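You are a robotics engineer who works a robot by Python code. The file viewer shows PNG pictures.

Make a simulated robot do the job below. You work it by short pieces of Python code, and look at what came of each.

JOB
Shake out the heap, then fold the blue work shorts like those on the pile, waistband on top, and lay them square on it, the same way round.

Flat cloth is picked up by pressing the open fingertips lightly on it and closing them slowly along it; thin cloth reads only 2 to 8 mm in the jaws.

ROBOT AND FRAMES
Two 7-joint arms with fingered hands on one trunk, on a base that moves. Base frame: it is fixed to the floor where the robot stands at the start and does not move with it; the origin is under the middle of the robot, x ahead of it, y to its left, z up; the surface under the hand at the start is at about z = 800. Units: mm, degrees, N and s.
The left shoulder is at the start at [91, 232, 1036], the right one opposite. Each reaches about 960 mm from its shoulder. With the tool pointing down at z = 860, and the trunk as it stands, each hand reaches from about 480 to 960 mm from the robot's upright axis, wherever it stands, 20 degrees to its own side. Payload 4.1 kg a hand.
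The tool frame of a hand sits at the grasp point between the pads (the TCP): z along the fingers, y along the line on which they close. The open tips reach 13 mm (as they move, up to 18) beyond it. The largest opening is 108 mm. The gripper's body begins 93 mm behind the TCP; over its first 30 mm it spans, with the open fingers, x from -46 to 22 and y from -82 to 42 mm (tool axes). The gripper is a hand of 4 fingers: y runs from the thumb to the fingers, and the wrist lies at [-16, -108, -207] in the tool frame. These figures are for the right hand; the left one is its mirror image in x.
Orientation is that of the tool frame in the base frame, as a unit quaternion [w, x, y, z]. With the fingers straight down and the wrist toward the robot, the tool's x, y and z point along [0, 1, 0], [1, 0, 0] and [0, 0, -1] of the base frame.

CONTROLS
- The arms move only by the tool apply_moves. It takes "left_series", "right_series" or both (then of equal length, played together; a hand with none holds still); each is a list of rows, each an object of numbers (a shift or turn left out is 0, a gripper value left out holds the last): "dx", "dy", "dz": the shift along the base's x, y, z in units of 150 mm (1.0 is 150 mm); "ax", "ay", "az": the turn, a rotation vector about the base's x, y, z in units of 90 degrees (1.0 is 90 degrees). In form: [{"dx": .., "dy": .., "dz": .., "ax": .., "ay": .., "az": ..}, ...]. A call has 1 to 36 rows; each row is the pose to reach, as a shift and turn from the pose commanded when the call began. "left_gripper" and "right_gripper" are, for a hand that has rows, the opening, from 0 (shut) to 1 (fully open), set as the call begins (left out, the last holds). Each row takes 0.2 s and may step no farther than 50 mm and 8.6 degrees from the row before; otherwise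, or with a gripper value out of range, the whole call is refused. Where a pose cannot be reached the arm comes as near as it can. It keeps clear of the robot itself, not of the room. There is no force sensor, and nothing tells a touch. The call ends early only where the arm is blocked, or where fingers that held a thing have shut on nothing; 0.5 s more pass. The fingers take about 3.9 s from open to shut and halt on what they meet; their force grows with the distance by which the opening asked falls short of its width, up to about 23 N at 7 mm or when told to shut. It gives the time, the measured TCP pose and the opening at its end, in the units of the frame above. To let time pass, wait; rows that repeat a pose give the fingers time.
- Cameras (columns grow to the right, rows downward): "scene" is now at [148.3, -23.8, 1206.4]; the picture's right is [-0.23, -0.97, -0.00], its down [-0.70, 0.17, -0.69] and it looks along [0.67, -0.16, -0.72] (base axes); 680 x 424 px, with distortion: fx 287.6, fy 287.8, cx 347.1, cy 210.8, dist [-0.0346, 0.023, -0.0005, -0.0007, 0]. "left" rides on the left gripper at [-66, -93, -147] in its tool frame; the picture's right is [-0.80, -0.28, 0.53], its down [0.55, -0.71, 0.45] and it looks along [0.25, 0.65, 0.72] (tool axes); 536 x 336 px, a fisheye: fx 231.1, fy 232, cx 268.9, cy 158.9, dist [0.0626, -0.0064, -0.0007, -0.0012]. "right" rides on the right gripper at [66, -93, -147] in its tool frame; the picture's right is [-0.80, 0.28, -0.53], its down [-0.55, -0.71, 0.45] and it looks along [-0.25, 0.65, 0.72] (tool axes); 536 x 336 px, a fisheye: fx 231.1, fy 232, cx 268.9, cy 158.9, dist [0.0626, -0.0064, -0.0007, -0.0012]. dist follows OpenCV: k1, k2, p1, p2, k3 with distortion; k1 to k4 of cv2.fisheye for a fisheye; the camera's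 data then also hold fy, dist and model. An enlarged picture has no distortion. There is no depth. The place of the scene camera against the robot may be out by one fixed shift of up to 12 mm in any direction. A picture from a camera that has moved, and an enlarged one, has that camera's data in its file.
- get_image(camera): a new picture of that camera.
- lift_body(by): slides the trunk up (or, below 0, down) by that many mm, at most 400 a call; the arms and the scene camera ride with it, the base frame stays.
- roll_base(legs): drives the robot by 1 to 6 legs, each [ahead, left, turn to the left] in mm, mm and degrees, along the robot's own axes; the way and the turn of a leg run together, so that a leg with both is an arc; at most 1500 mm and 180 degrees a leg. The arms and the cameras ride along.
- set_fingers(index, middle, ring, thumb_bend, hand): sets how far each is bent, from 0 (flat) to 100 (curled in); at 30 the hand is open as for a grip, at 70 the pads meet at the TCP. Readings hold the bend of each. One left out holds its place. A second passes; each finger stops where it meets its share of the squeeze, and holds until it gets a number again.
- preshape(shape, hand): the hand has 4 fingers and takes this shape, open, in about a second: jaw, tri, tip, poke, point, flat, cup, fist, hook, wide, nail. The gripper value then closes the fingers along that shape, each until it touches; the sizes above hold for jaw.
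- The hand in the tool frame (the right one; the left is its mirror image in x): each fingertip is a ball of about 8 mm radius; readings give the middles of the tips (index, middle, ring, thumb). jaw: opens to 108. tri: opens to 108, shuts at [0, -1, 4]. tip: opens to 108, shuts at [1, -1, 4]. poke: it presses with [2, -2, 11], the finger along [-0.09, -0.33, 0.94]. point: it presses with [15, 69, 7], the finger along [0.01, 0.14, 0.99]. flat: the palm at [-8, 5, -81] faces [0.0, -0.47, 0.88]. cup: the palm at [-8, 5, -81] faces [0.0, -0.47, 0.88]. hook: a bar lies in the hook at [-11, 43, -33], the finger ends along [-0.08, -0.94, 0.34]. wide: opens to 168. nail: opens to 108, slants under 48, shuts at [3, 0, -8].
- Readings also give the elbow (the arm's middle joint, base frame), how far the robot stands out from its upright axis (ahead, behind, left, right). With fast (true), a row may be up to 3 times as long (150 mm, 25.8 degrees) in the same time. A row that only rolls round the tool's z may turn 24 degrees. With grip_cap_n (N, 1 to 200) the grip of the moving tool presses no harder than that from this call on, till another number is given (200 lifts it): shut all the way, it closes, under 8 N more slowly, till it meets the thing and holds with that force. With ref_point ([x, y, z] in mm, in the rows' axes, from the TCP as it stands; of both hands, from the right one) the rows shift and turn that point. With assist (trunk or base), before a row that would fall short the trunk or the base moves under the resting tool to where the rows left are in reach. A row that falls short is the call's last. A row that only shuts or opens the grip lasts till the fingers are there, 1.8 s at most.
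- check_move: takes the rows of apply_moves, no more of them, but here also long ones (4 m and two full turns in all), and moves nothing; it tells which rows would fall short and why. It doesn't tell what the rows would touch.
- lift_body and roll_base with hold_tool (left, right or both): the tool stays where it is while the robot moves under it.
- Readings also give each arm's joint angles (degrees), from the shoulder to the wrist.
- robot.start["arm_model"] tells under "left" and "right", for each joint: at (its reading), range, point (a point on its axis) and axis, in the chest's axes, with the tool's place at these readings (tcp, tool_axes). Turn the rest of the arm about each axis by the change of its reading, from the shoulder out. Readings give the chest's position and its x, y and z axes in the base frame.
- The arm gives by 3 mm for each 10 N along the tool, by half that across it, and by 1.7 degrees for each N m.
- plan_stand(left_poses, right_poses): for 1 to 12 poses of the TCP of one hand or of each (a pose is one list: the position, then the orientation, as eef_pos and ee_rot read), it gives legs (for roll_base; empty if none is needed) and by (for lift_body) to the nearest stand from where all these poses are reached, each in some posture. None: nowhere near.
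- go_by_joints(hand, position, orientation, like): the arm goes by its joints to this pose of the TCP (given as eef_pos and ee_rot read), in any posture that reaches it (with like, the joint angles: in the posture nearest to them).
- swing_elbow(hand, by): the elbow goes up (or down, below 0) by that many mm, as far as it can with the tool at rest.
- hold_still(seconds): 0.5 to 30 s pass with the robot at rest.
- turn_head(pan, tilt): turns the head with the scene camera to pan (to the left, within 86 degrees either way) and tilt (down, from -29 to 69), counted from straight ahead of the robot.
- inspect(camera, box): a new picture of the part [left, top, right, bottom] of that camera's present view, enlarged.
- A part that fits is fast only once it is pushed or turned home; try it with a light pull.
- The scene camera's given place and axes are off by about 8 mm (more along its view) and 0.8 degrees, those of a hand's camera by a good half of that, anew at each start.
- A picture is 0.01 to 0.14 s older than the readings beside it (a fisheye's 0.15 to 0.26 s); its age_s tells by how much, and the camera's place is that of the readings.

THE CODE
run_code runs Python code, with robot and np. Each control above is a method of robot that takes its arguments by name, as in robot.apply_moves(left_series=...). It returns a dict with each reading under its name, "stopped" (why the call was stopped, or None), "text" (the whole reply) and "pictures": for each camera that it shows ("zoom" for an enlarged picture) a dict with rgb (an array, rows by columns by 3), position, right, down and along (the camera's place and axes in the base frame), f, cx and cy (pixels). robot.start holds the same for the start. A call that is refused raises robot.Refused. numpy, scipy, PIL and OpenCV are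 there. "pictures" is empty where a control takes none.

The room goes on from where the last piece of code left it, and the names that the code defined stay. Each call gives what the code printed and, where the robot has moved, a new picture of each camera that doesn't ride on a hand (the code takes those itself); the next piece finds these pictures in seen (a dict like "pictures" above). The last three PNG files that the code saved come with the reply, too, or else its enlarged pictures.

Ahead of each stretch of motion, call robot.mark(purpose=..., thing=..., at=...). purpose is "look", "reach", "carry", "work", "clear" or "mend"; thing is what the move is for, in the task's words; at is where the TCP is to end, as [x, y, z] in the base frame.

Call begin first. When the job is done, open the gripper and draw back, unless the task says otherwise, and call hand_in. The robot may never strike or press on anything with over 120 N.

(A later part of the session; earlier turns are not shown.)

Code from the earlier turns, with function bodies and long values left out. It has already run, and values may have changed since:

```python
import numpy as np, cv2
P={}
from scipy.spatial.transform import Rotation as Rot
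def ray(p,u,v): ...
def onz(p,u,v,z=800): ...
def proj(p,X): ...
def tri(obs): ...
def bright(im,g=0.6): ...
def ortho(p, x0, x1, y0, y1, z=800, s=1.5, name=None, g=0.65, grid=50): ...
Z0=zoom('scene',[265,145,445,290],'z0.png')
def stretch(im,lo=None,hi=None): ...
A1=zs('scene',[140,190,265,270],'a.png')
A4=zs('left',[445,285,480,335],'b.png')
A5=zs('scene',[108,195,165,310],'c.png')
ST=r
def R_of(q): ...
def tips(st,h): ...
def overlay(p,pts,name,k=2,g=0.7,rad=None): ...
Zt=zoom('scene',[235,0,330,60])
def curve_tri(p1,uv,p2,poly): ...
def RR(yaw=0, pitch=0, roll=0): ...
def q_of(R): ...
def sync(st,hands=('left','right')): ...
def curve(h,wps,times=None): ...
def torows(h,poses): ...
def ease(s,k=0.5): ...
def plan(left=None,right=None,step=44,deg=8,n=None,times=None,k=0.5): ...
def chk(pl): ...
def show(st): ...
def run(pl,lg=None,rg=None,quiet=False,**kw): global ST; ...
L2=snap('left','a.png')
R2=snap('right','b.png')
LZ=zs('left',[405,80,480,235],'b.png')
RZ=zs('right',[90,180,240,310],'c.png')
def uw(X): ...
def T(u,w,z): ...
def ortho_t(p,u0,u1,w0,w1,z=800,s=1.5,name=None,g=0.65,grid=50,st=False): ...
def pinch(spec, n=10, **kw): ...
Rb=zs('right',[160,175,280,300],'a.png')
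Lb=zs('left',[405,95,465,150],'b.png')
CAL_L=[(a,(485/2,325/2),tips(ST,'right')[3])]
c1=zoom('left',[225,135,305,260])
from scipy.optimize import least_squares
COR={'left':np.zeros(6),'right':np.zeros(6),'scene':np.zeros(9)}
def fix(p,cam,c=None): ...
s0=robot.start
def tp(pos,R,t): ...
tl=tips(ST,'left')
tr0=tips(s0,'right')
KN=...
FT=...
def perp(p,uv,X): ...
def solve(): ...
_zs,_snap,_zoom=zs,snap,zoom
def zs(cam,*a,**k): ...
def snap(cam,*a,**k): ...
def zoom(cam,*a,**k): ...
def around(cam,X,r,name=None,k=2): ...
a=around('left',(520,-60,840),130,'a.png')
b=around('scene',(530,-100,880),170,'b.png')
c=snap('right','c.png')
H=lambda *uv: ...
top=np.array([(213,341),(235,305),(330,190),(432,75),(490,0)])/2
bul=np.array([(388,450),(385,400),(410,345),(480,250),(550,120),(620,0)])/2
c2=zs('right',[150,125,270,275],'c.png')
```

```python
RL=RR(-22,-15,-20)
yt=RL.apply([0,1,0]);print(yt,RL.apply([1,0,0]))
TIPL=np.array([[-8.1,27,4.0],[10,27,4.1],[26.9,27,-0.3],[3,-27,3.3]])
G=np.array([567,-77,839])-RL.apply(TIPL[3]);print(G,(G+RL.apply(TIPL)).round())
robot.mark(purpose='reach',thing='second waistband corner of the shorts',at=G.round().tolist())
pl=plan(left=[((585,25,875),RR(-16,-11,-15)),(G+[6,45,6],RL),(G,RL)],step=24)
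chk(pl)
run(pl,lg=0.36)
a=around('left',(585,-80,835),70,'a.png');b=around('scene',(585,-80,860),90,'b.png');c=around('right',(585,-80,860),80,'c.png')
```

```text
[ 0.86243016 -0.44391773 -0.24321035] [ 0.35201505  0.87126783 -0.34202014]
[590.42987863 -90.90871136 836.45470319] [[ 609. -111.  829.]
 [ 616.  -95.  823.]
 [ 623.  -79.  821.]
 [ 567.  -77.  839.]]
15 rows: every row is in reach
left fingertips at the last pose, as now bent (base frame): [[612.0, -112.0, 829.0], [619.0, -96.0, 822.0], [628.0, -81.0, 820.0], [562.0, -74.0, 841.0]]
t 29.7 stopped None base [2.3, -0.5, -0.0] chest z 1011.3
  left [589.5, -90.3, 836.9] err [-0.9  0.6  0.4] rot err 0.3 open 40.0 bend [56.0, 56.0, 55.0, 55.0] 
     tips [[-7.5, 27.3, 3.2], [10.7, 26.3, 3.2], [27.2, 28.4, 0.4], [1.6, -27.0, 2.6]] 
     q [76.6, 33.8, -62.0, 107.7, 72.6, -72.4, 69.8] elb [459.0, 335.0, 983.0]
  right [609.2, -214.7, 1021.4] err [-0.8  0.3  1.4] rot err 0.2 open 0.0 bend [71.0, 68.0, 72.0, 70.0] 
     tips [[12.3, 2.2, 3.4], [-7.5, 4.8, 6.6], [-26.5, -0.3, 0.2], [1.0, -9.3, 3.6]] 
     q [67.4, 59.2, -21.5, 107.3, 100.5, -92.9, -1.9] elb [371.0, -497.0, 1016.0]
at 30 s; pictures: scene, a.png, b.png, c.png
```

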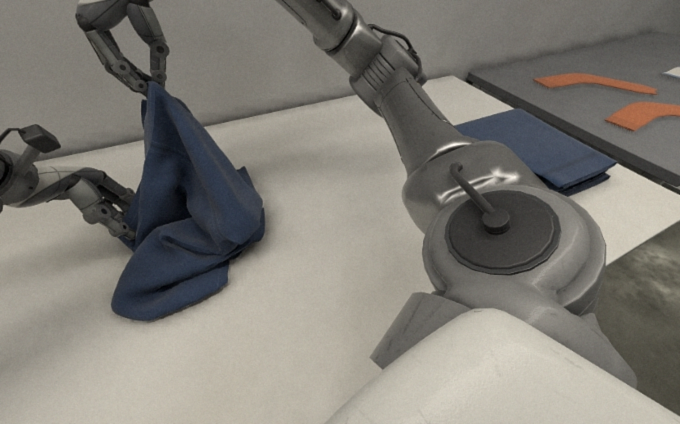

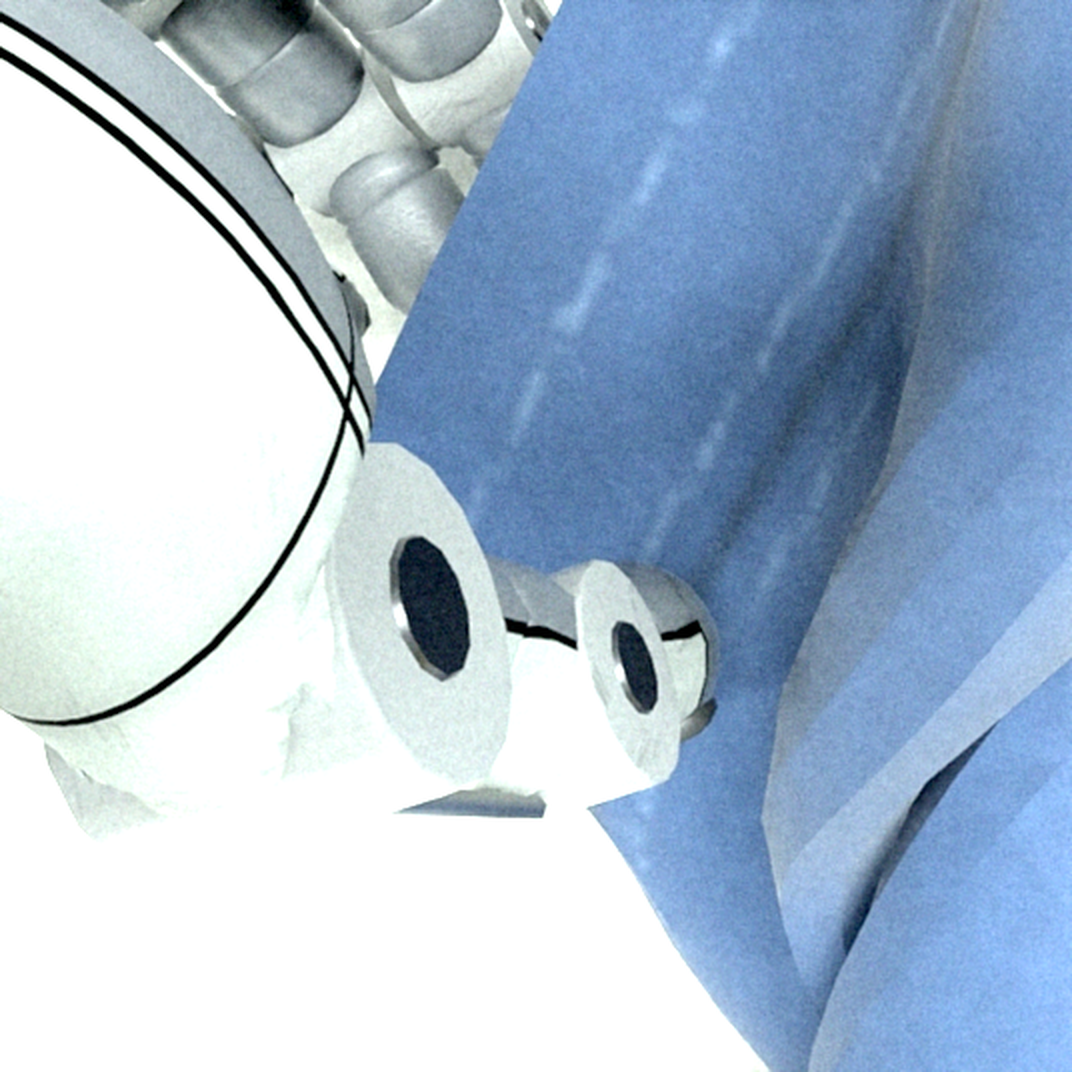

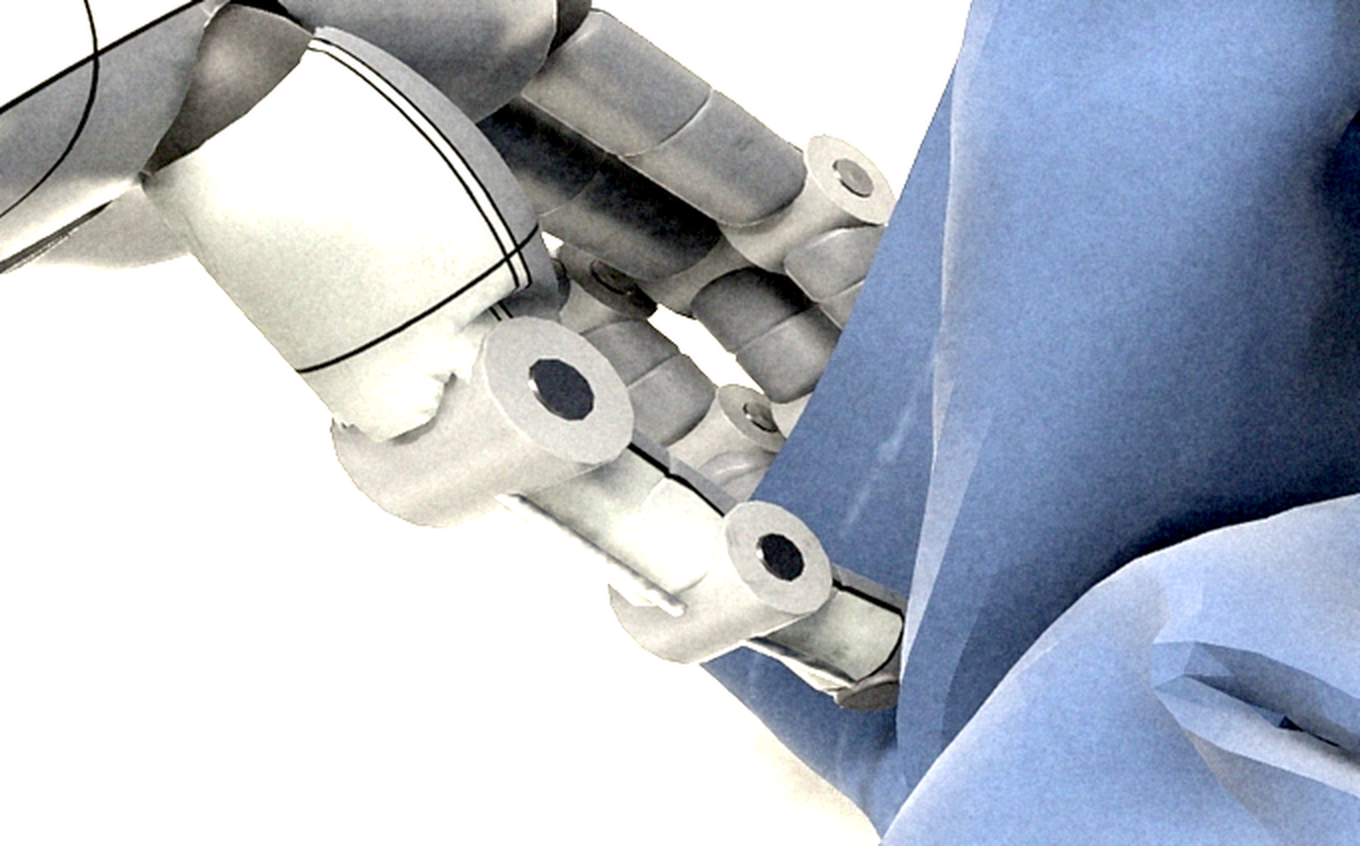

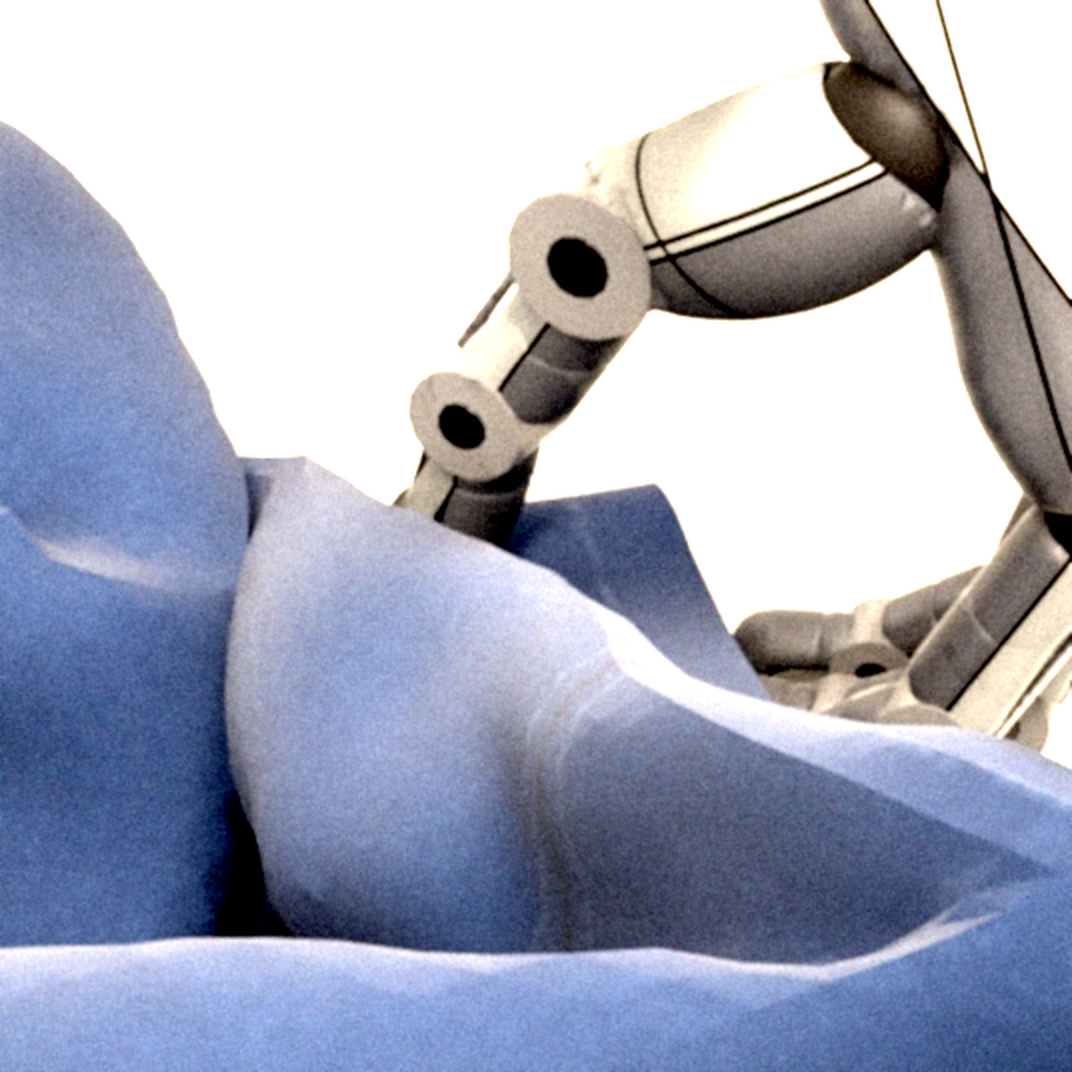

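```python
pinch({'left':(-15,834)},n=9)
a=around('left',(580,-80,835),70,'a.png');c=around('right',(585,-80,860),80,'c.png')
```

```text
t 32.0 stopped None base [2.3, -0.5, -0.0] chest z 1011.3
  left [576.9, -82.8, 834.6] err [-0.2  1.2  0.6] rot err 0.3 open 0.0 bend [70.0, 71.0, 71.0, 70.0] 
     tips [[-8.5, 2.0, 3.8], [10.2, 2.8, 6.6], [26.5, 0.8, 1.4], [-1.4, -10.7, 4.3]] 
     q [75.6, 35.2, -61.9, 110.9, 71.9, -72.8, 71.4] elb [456.0, 345.0, 980.0]
  right [609.2, -214.7, 1021.3] err [-0.8  0.3  1.3] rot err 0.2 open 0.0 bend [71.0, 68.0, 72.0, 70.0] 
     tips [[12.3, 2.2, 3.4], [-7.5, 4.8, 6.6], [-26.5, -0.3, 0.2], [1.0, -9.3, 3.6]] 
     q [67.4, 59.2, -21.5, 107.3, 100.5, -92.9, -1.9] elb [371.0, -497.0, 1016.0]
at 33 s; pictures: scene, a.png, c.png
```

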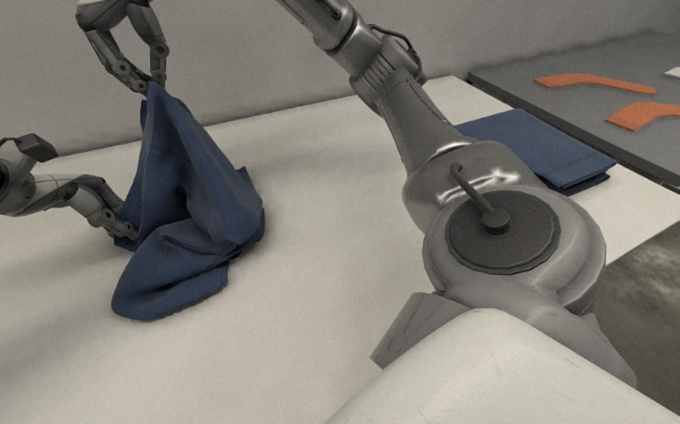

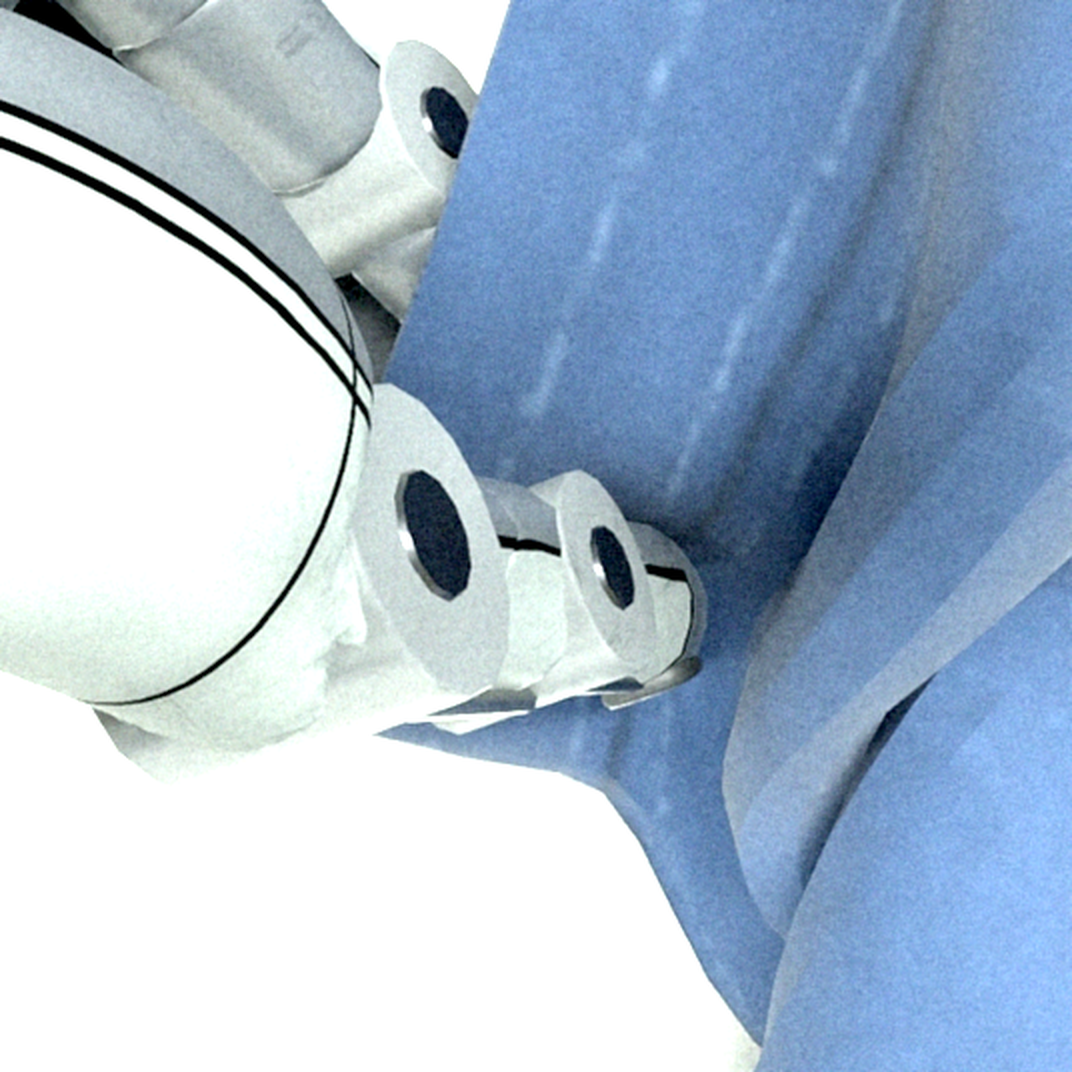

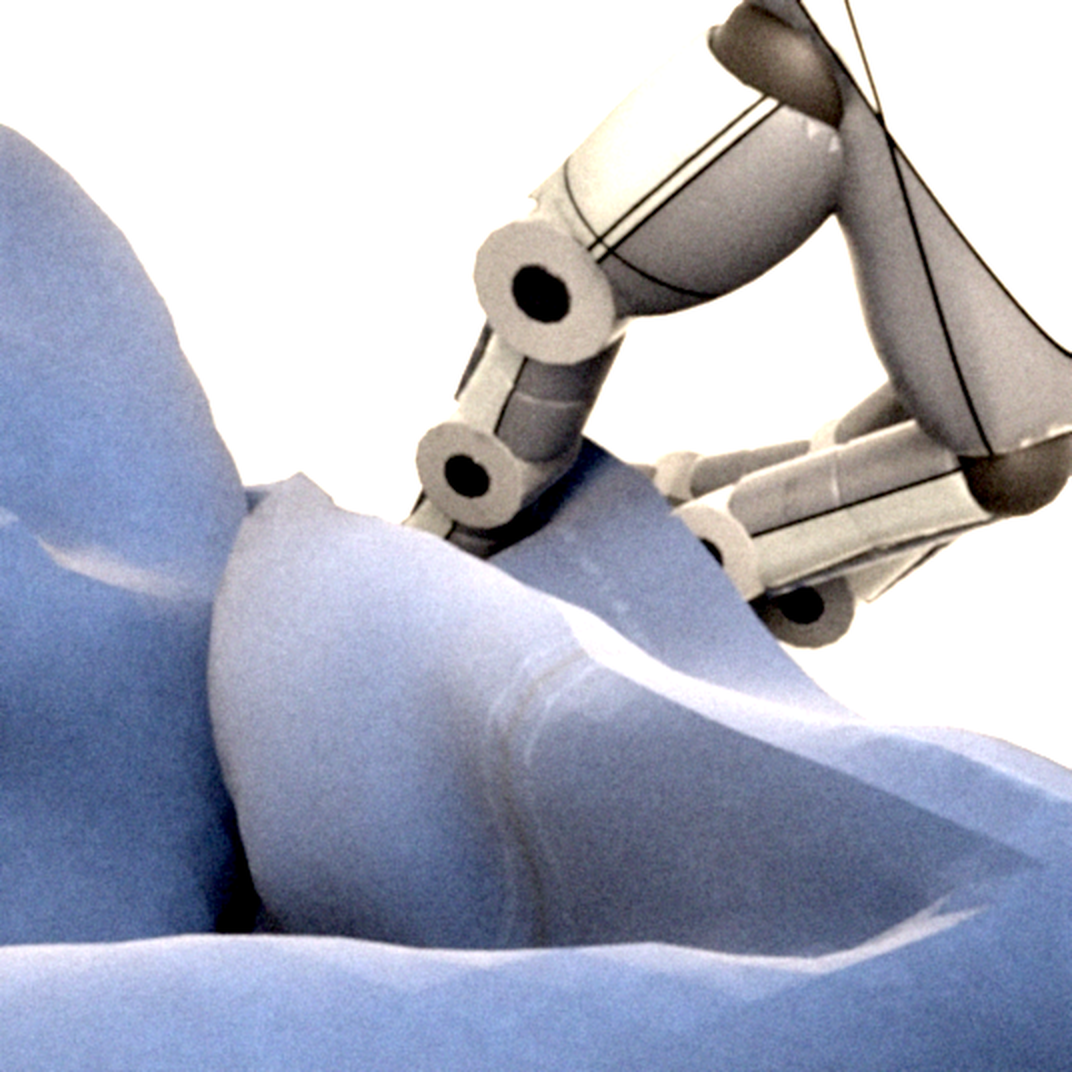

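```python
robot.mark(purpose='carry',thing='blue work shorts, by the waistband',at=[600,135,1120])
pl=plan(left=[((590,-20,930),RR(-12,-8,-12)),((600,135,1120),RR(0,0,0))],right=[((606,-200,1050),RR(62)),((600,-135,1120),RR(50))],step=36)
chk(pl)
run(pl)
ST=robot.lift_body(by=270);sync(ST);show(ST)
robot.mark(purpose='look',thing='hanging shorts',at=ST['left_eef_pos'])
ST=robot.turn_head(pan=0,tilt=42)
s=snap('scene','a.png',g=0.6)
```

```text
13 rows: every row is in reach
left fingertips at the last pose, as now bent (base frame): [[600.0, 127.0, 1117.0], [602.0, 146.0, 1115.0], [600.0, 163.0, 1121.0], [590.0, 135.0, 1117.0]]
right fingertips at the last pose, as now bent (base frame): [[590.0, -124.0, 1119.0], [607.0, -135.0, 1115.0], [620.0, -151.0, 1122.0], [592.0, -140.0, 1119.0]]
t 36.1 stopped None base [2.3, -0.5, -0.0] chest z 1011.7
  left [597.8, 133.5, 1121.2] err [-2.2 -1.5  1.2] rot err 0.5 open 0.0 bend [70.0, 70.0, 71.0, 70.0] 
     tips [[-10.3, 3.2, 4.0], [10.2, 2.8, 6.6], [26.5, 0.8, 1.4], [-1.4, -8.5, 3.9]] 
     q [100.0, 59.7, -52.4, 114.9, 83.9, -101.2, 75.2] elb [383.0, 440.0, 1175.0]
  right [598.9, -129.4, 1123.1] err [-1.1  5.6  3.1] rot err 0.5 open 0.0 bend [65.0, 67.0, 72.0, 70.0] 
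     tips [[16.3, 8.3, 4.6], [-6.1, 7.0, 7.8], [-26.5, -0.3, 0.2], [1.0, -7.2, 2.4]] 
     q [84.8, 53.5, -28.1, 106.3, 94.5, -96.5, 23.5] elb [410.0, -439.0, 1093.0]
t 40.3 stopped None base [2.3, -0.5, -0.0] chest z 1280.5
  left [599.2, 134.1, 1390.5] err [0. 0. 0.] rot err 0.0 open 0.0 bend [70.0, 70.0, 71.0, 70.0] 
     tips [[-10.3, 3.2, 4.0], [10.2, 2.8, 6.6], [26.5, 0.8, 1.4], [-1.4, -8.5, 3.9]] 
     q [100.1, 59.8, -52.4, 114.9, 84.0, -101.3, 75.2] elb [382.0, 441.0, 1445.0]
  right [599.8, -130.3, 1391.7] err [0. 0. 0.] rot err 0.0 open 0.0 bend [63.0, 66.0, 72.0, 73.0] 
     tips [[12.9, 11.0, 6.5], [-10.1, 7.5, 8.3], [-26.5, -0.3, 0.2], [2.8, -4.5, 2.0]] 
     q [85.1, 54.0, -28.6, 106.6, 94.8, -96.0, 23.5] elb [409.0, -441.0, 1364.0]
at 42 s; pictures: scene, a.png
```

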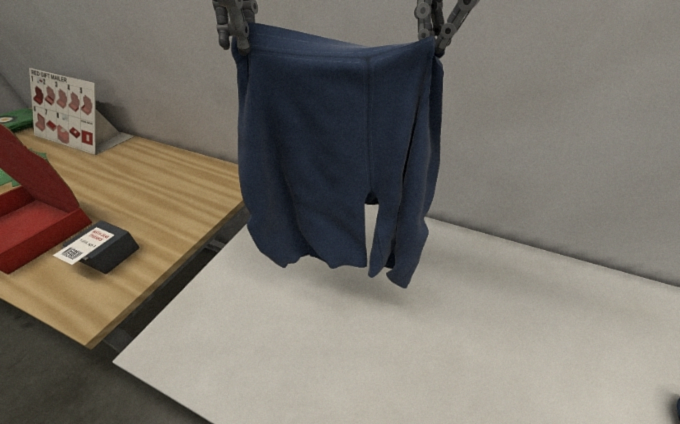

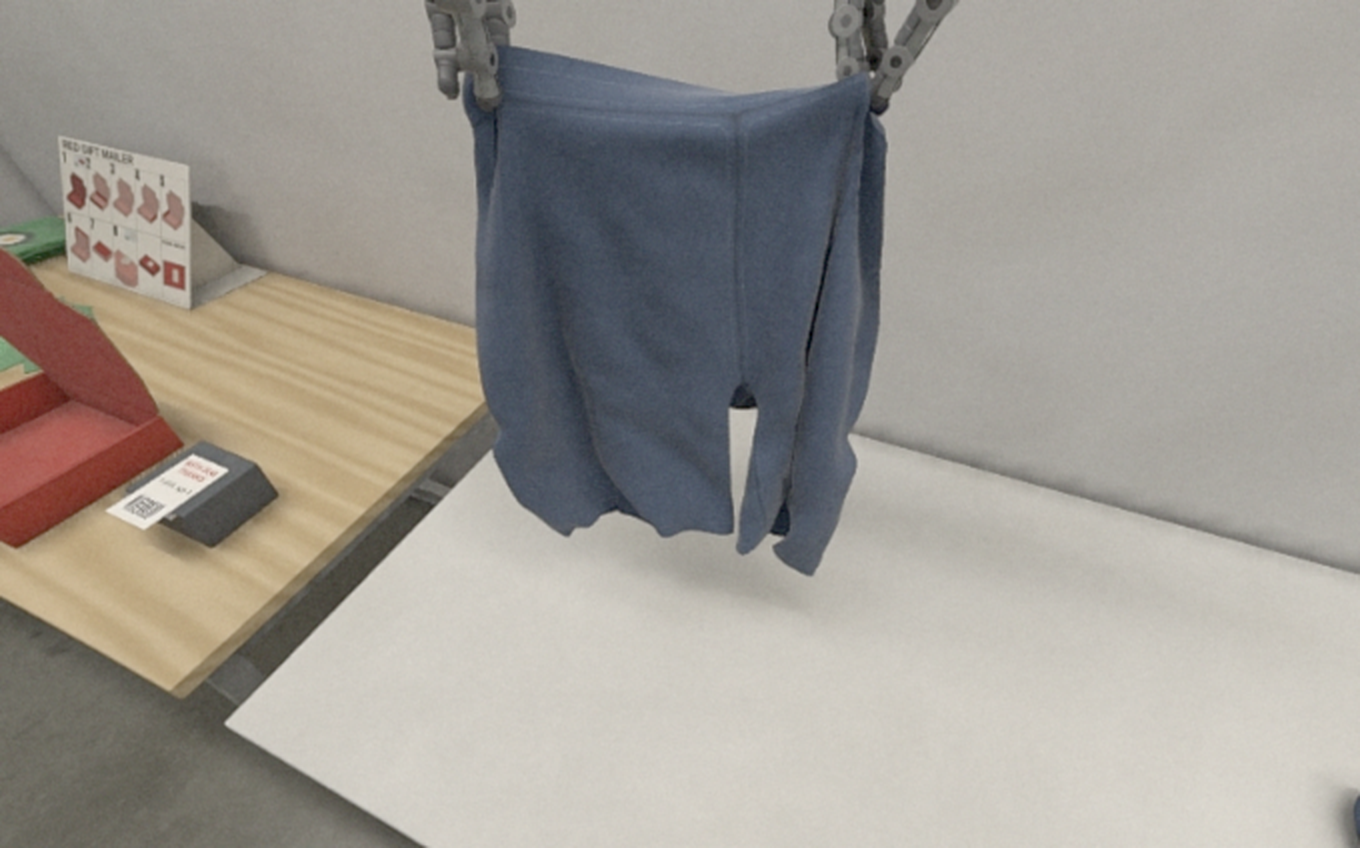

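```python
b=zs('scene',[370,0,490,100],'a.png');c=snap('right','b.png',g=0.55);l=snap('left','c.png',g=0.55)
```

```text
at 42 s; pictures: a.png, b.png, c.png
```

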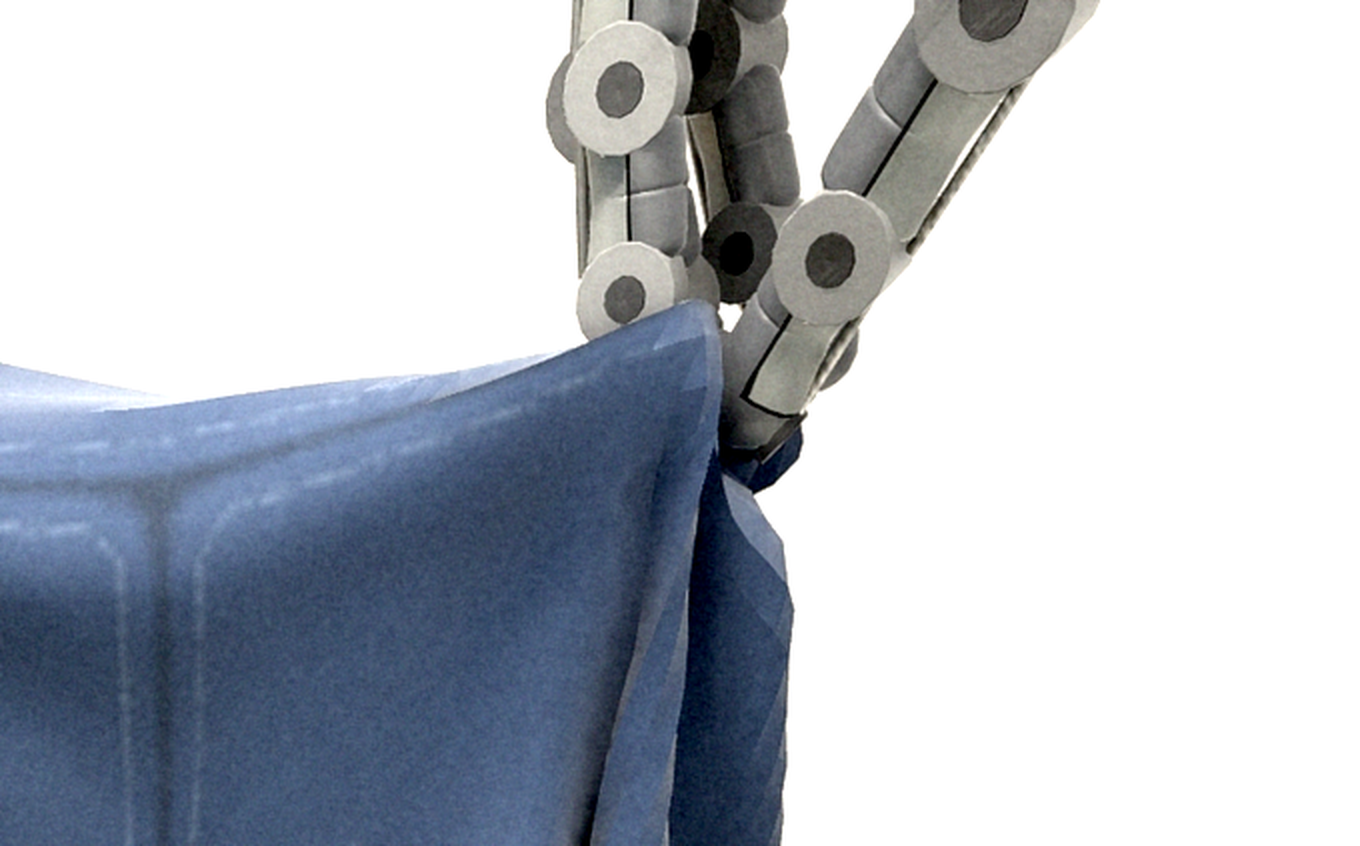

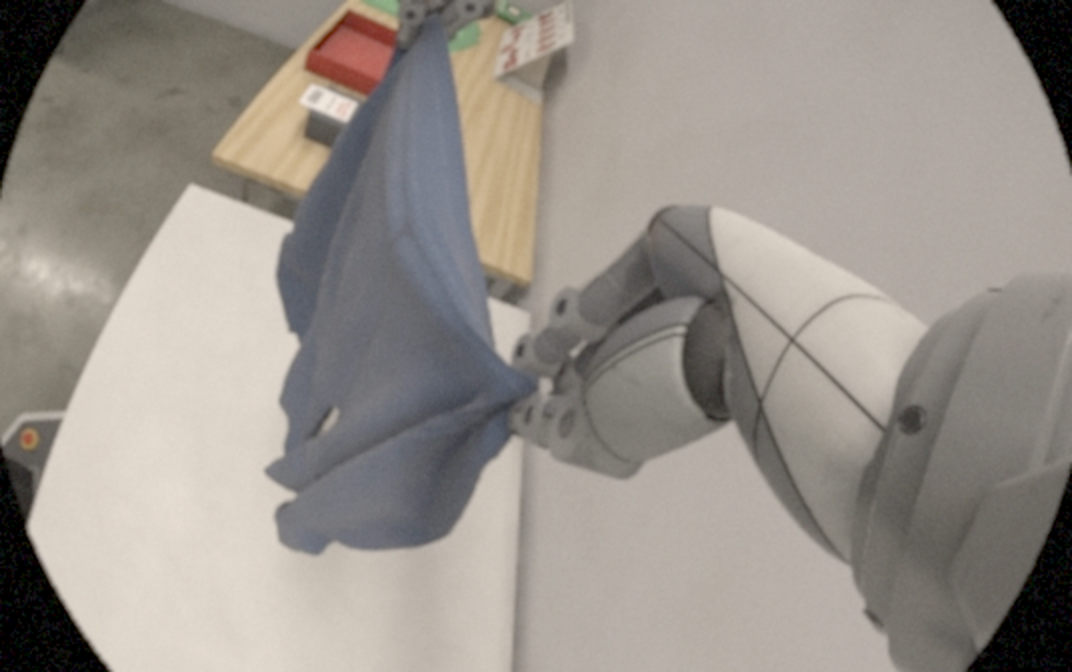

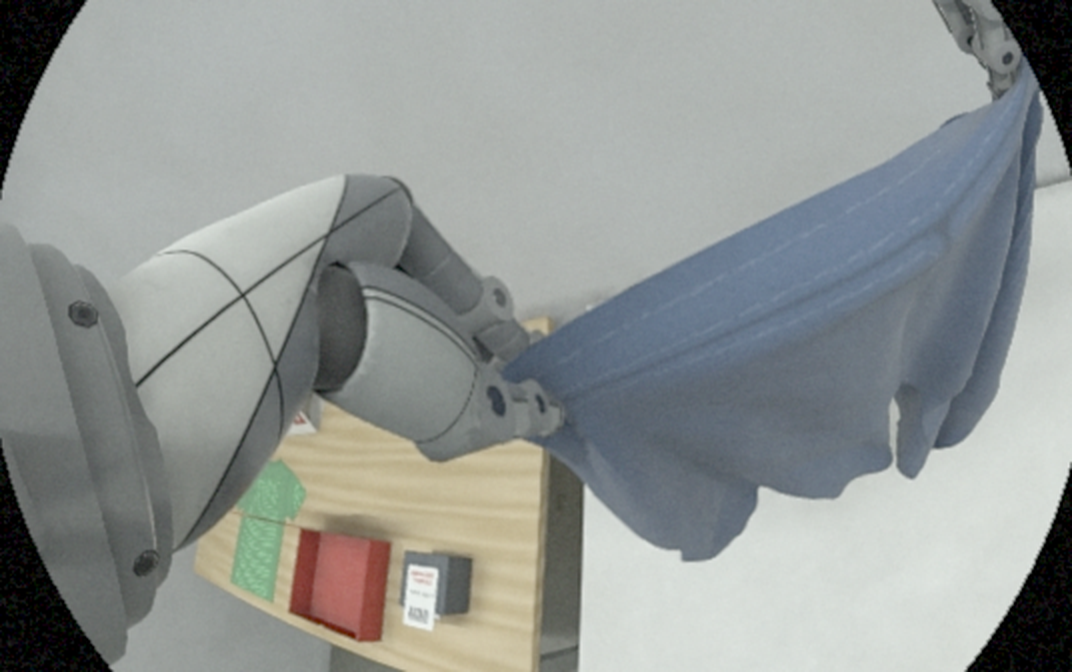

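```python
robot.mark(purpose='mend',thing='right end of the waistband',at=[600,-95,1200])
pl=plan(left=[((600,60,1390),RR(0))],right=[((600,-135,1290),RR(42)),((600,-95,1200),RR(30))],step=30)
chk(pl)
run(pl,quiet=True)
run(plan(right=[((600,-97,1200),RR(30)),((590,-165,1215),RR(20))],times=[0.5,1],n=10),rg=0.5)
s=snap('scene','a.png',g=0.6);c=snap('right','b.png',g=0.55);l=snap('left','c.png',g=0.55)
```

```text
8 rows: every row is in reach
left fingertips at the last pose, as now bent (base frame): [[603.0, 52.0, 1386.0], [603.0, 72.0, 1384.0], [601.0, 89.0, 1389.0], [592.0, 61.0, 1386.0]]
right fingertips at the last pose, as now bent (base frame): [[601.0, -82.0, 1194.0], [611.0, -103.0, 1192.0], [613.0, -122.0, 1200.0], [595.0, -99.0, 1198.0]]
t 48.4 stopped None base [2.3, -0.5, -0.0] chest z 1281.0
  left [600.9, 61.9, 1389.8] err [ 0.9  1.9 -0.2] rot err 0.4 open 0.0 bend [70.0, 70.0, 71.0, 70.0] 
     tips [[-9.0, 2.0, 4.0], [10.2, 2.8, 6.6], [26.5, 0.8, 1.4], [-1.4, -8.5, 3.9]] 
     q [106.2, 51.9, -58.8, 111.6, 83.2, -100.2, 81.7] elb [403.0, 386.0, 1469.0]
  right [589.1, -168.2, 1215.1] err [-0.9 -3.2  0.1] rot err 0.4 open 54.8 bend [50.0, 50.0, 50.0, 49.0] 
     tips [[9.0, 33.3, 3.5], [-8.8, 35.0, 3.7], [-26.9, 35.7, -0.1], [-2.6, -35.3, 2.6]] 
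     q [64.6, 59.3, -36.8, 130.1, 68.3, -92.7, 56.0] elb [368.0, -499.0, 1265.0]
at 50 s; pictures: scene, a.png, b.png, c.png
```

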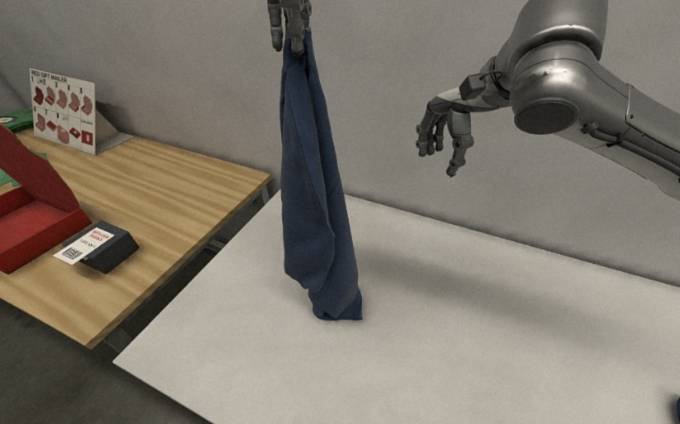

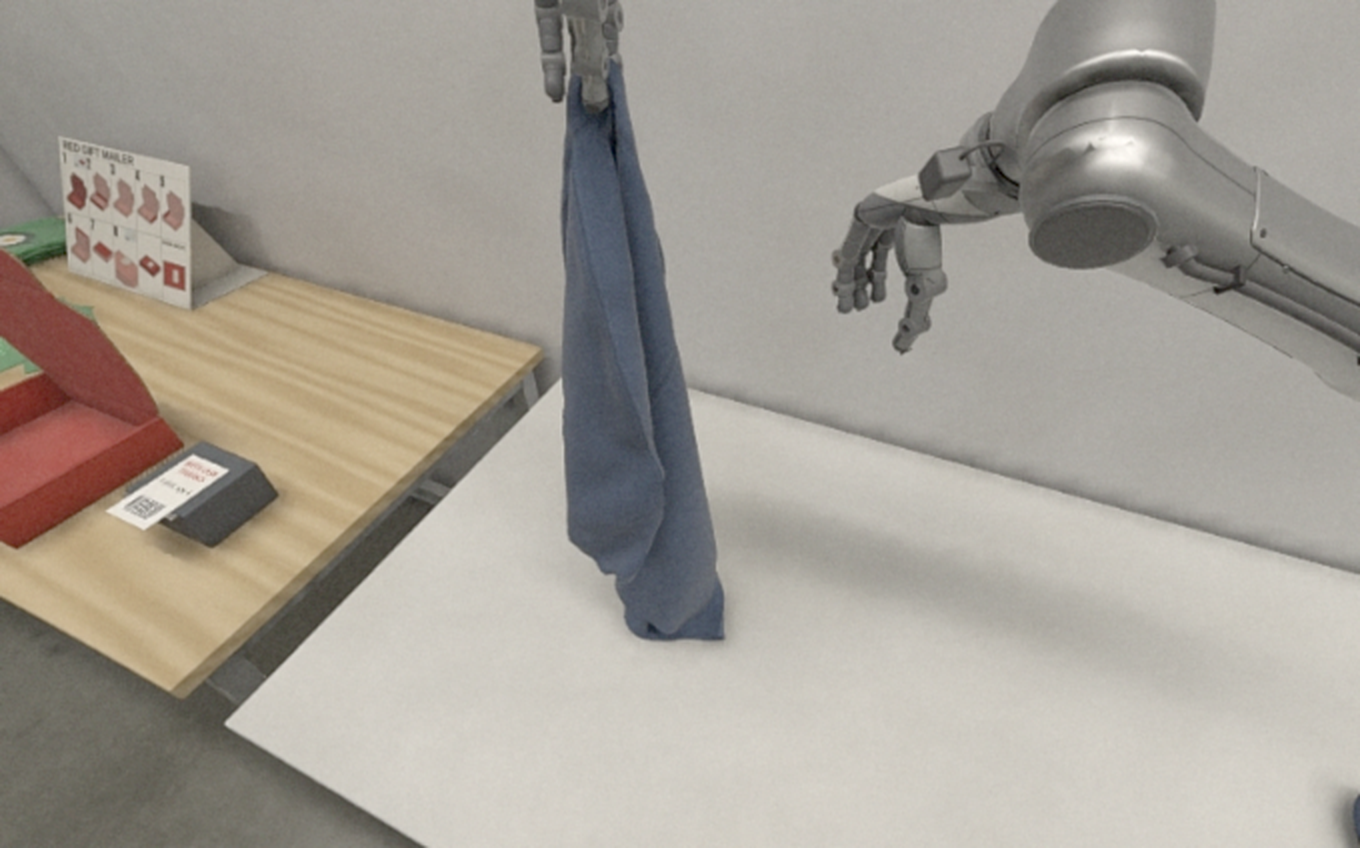

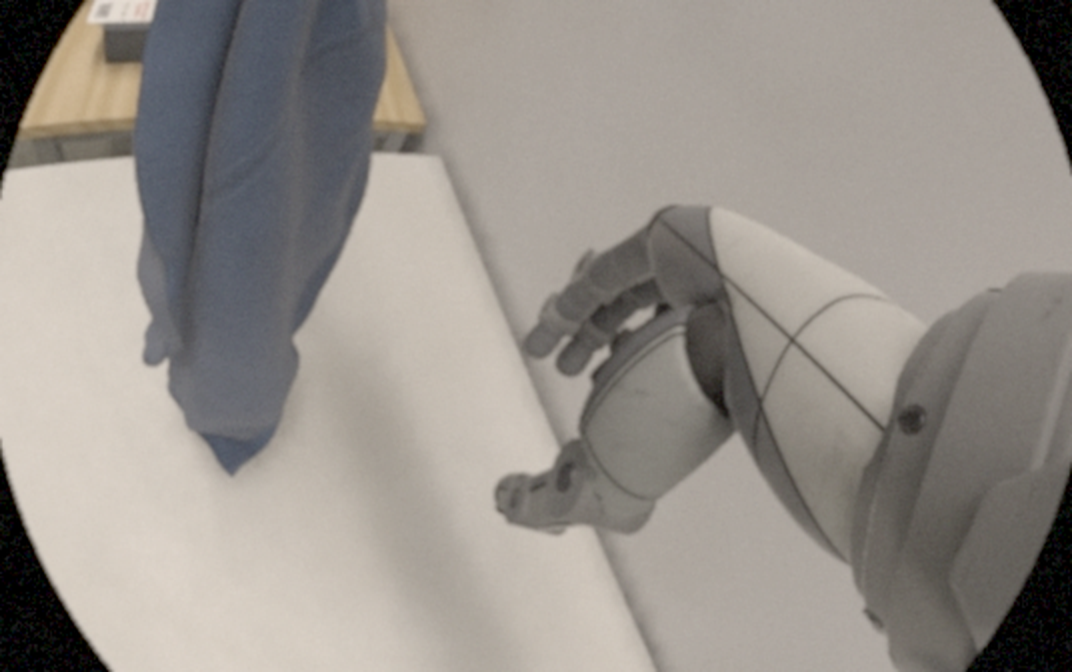

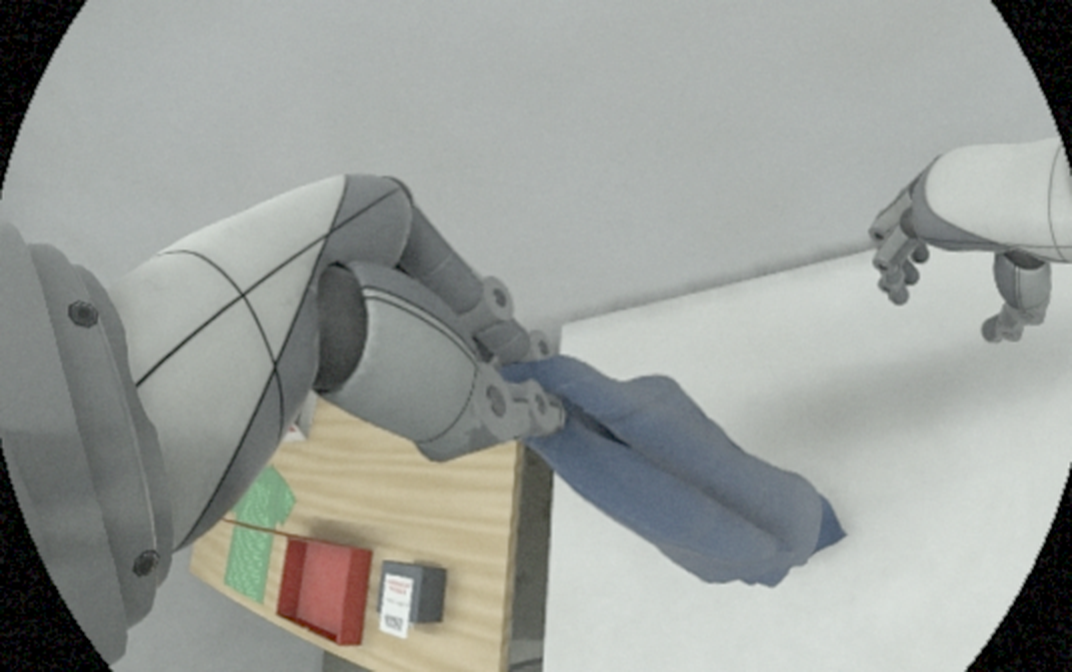

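```python
c=zs('right',[60,0,215,245],'a.png');l=zs('left',[245,160,430,300],'b.png');s=zs('scene',[260,20,380,330],'c.png')
```

```text
at 51 s; pictures: a.png, b.png, c.png
```

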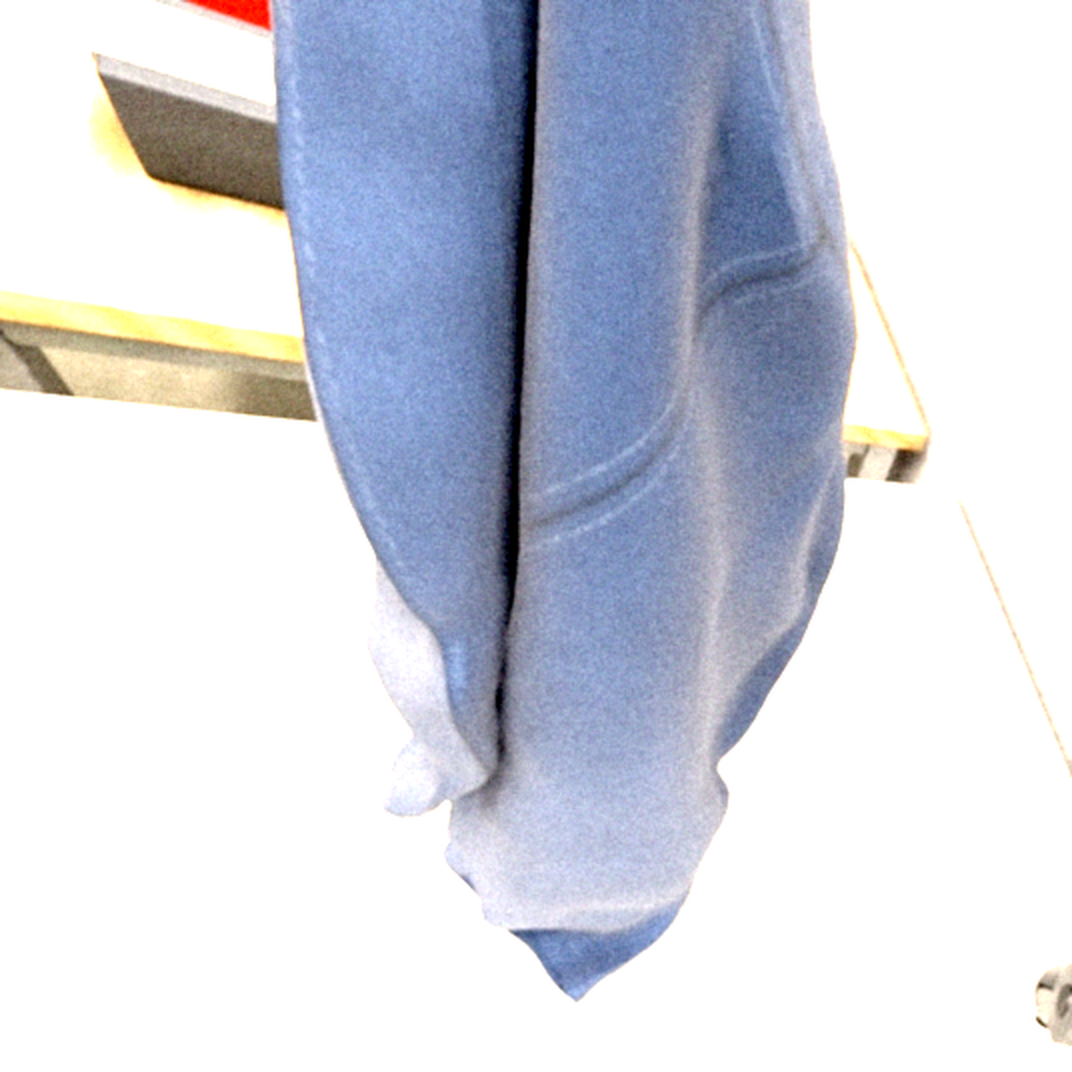

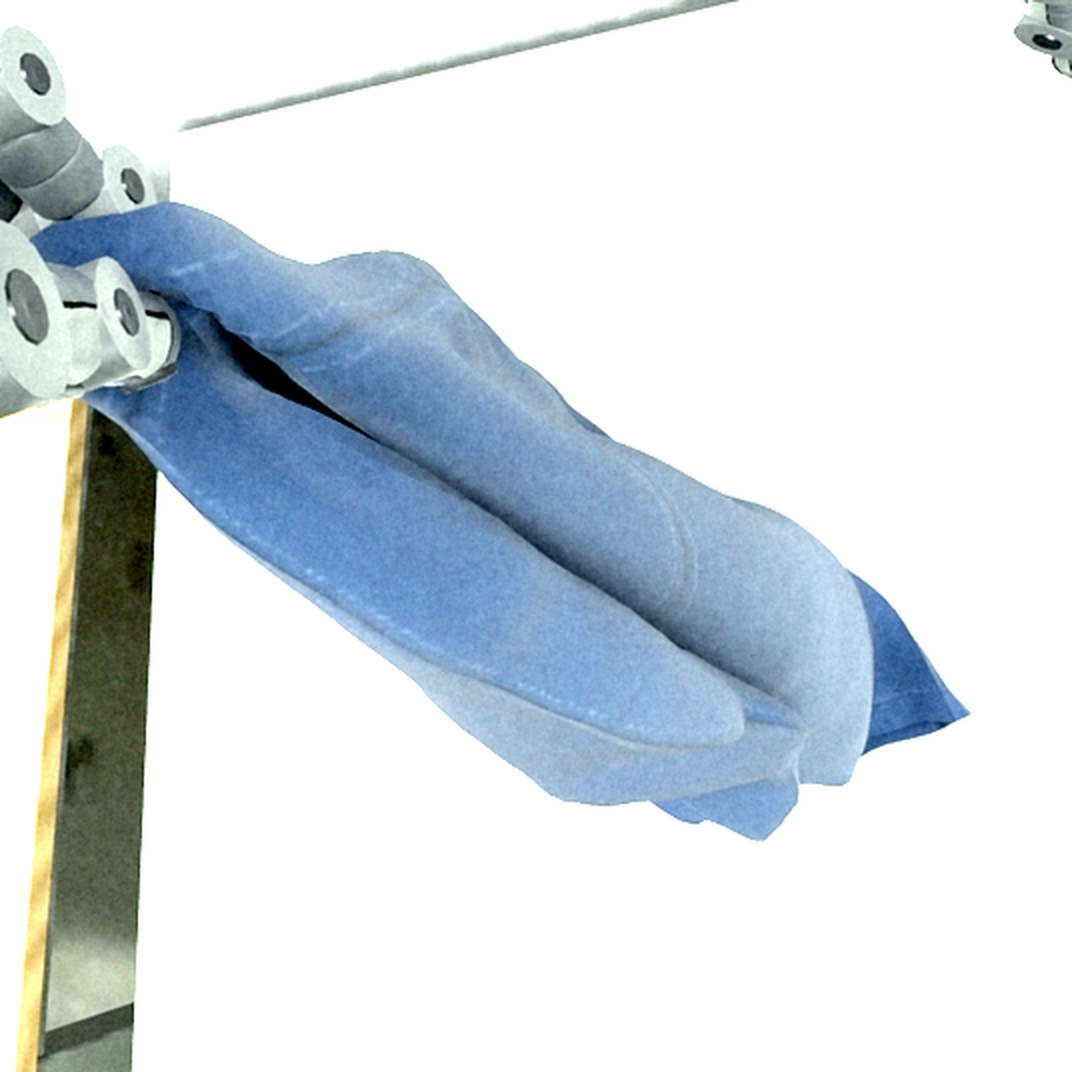

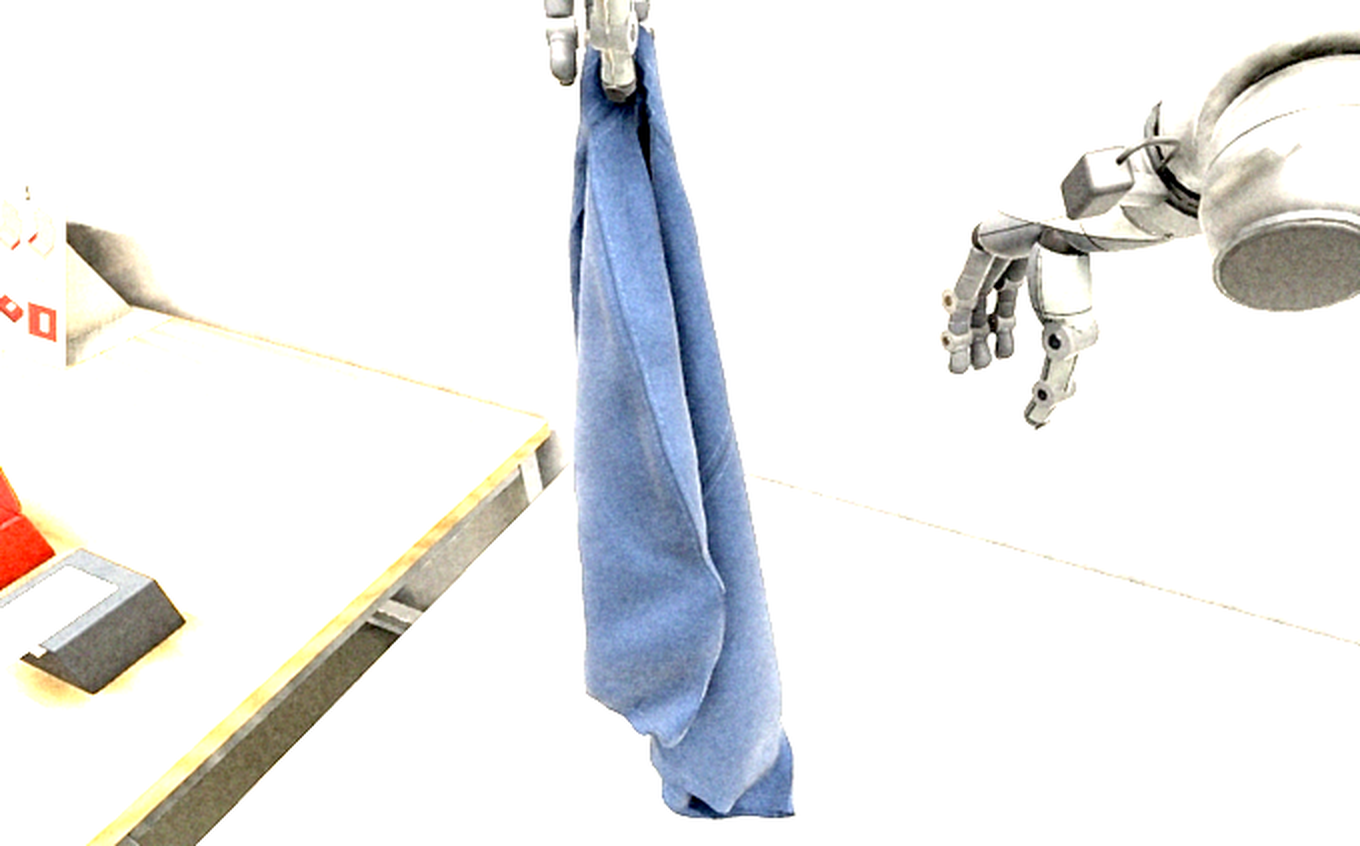

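```python
robot.mark(purpose='mend',thing='right end of the waistband',at=[600,70,1435])
pl=plan(left=[((600,62,1430),RR(-25)),((600,70,1435),RR(-115))],deg=7.5)
chk(pl)
run(pl)
s=snap('scene');c=snap('right','b.png',g=0.55);s=zs('scene',[230,0,420,330],'a.png')
```

```text
20 rows: every row is in reach
left fingertips at the last pose, as now bent (base frame): [[591.0, 74.0, 1431.0], [608.0, 65.0, 1429.0], [624.0, 60.0, 1434.0], [602.0, 79.0, 1431.0]]
t 56.2 stopped None base [2.3, -0.5, -0.0] chest z 1281.0
  left [600.7, 71.3, 1435.1] err [0.7 1.3 0.1] rot err 0.8 open 0.0 bend [70.0, 71.0, 71.0, 70.0] 
     tips [[-10.1, 2.3, 4.4], [10.2, 2.8, 6.6], [26.5, 0.8, 1.4], [-1.2, -8.9, 3.3]] 
     q [102.2, 41.5, -38.6, 68.3, 127.5, -108.1, -41.0] elb [435.0, 335.0, 1443.0]
  right [589.1, -168.2, 1215.1] err [-0.9 -3.2  0.1] rot err 0.4 open 54.8 bend [50.0, 50.0, 50.0, 49.0] 
     tips [[9.0, 33.3, 3.5], [-8.8, 35.0, 3.7], [-26.9, 35.7, -0.1], [-2.6, -35.3, 2.6]] 
     q [64.5, 59.4, -36.7, 130.2, 68.3, -92.7, 56.1] elb [368.0, -499.0, 1265.0]
at 57 s; pictures: scene, b.png, a.png
```

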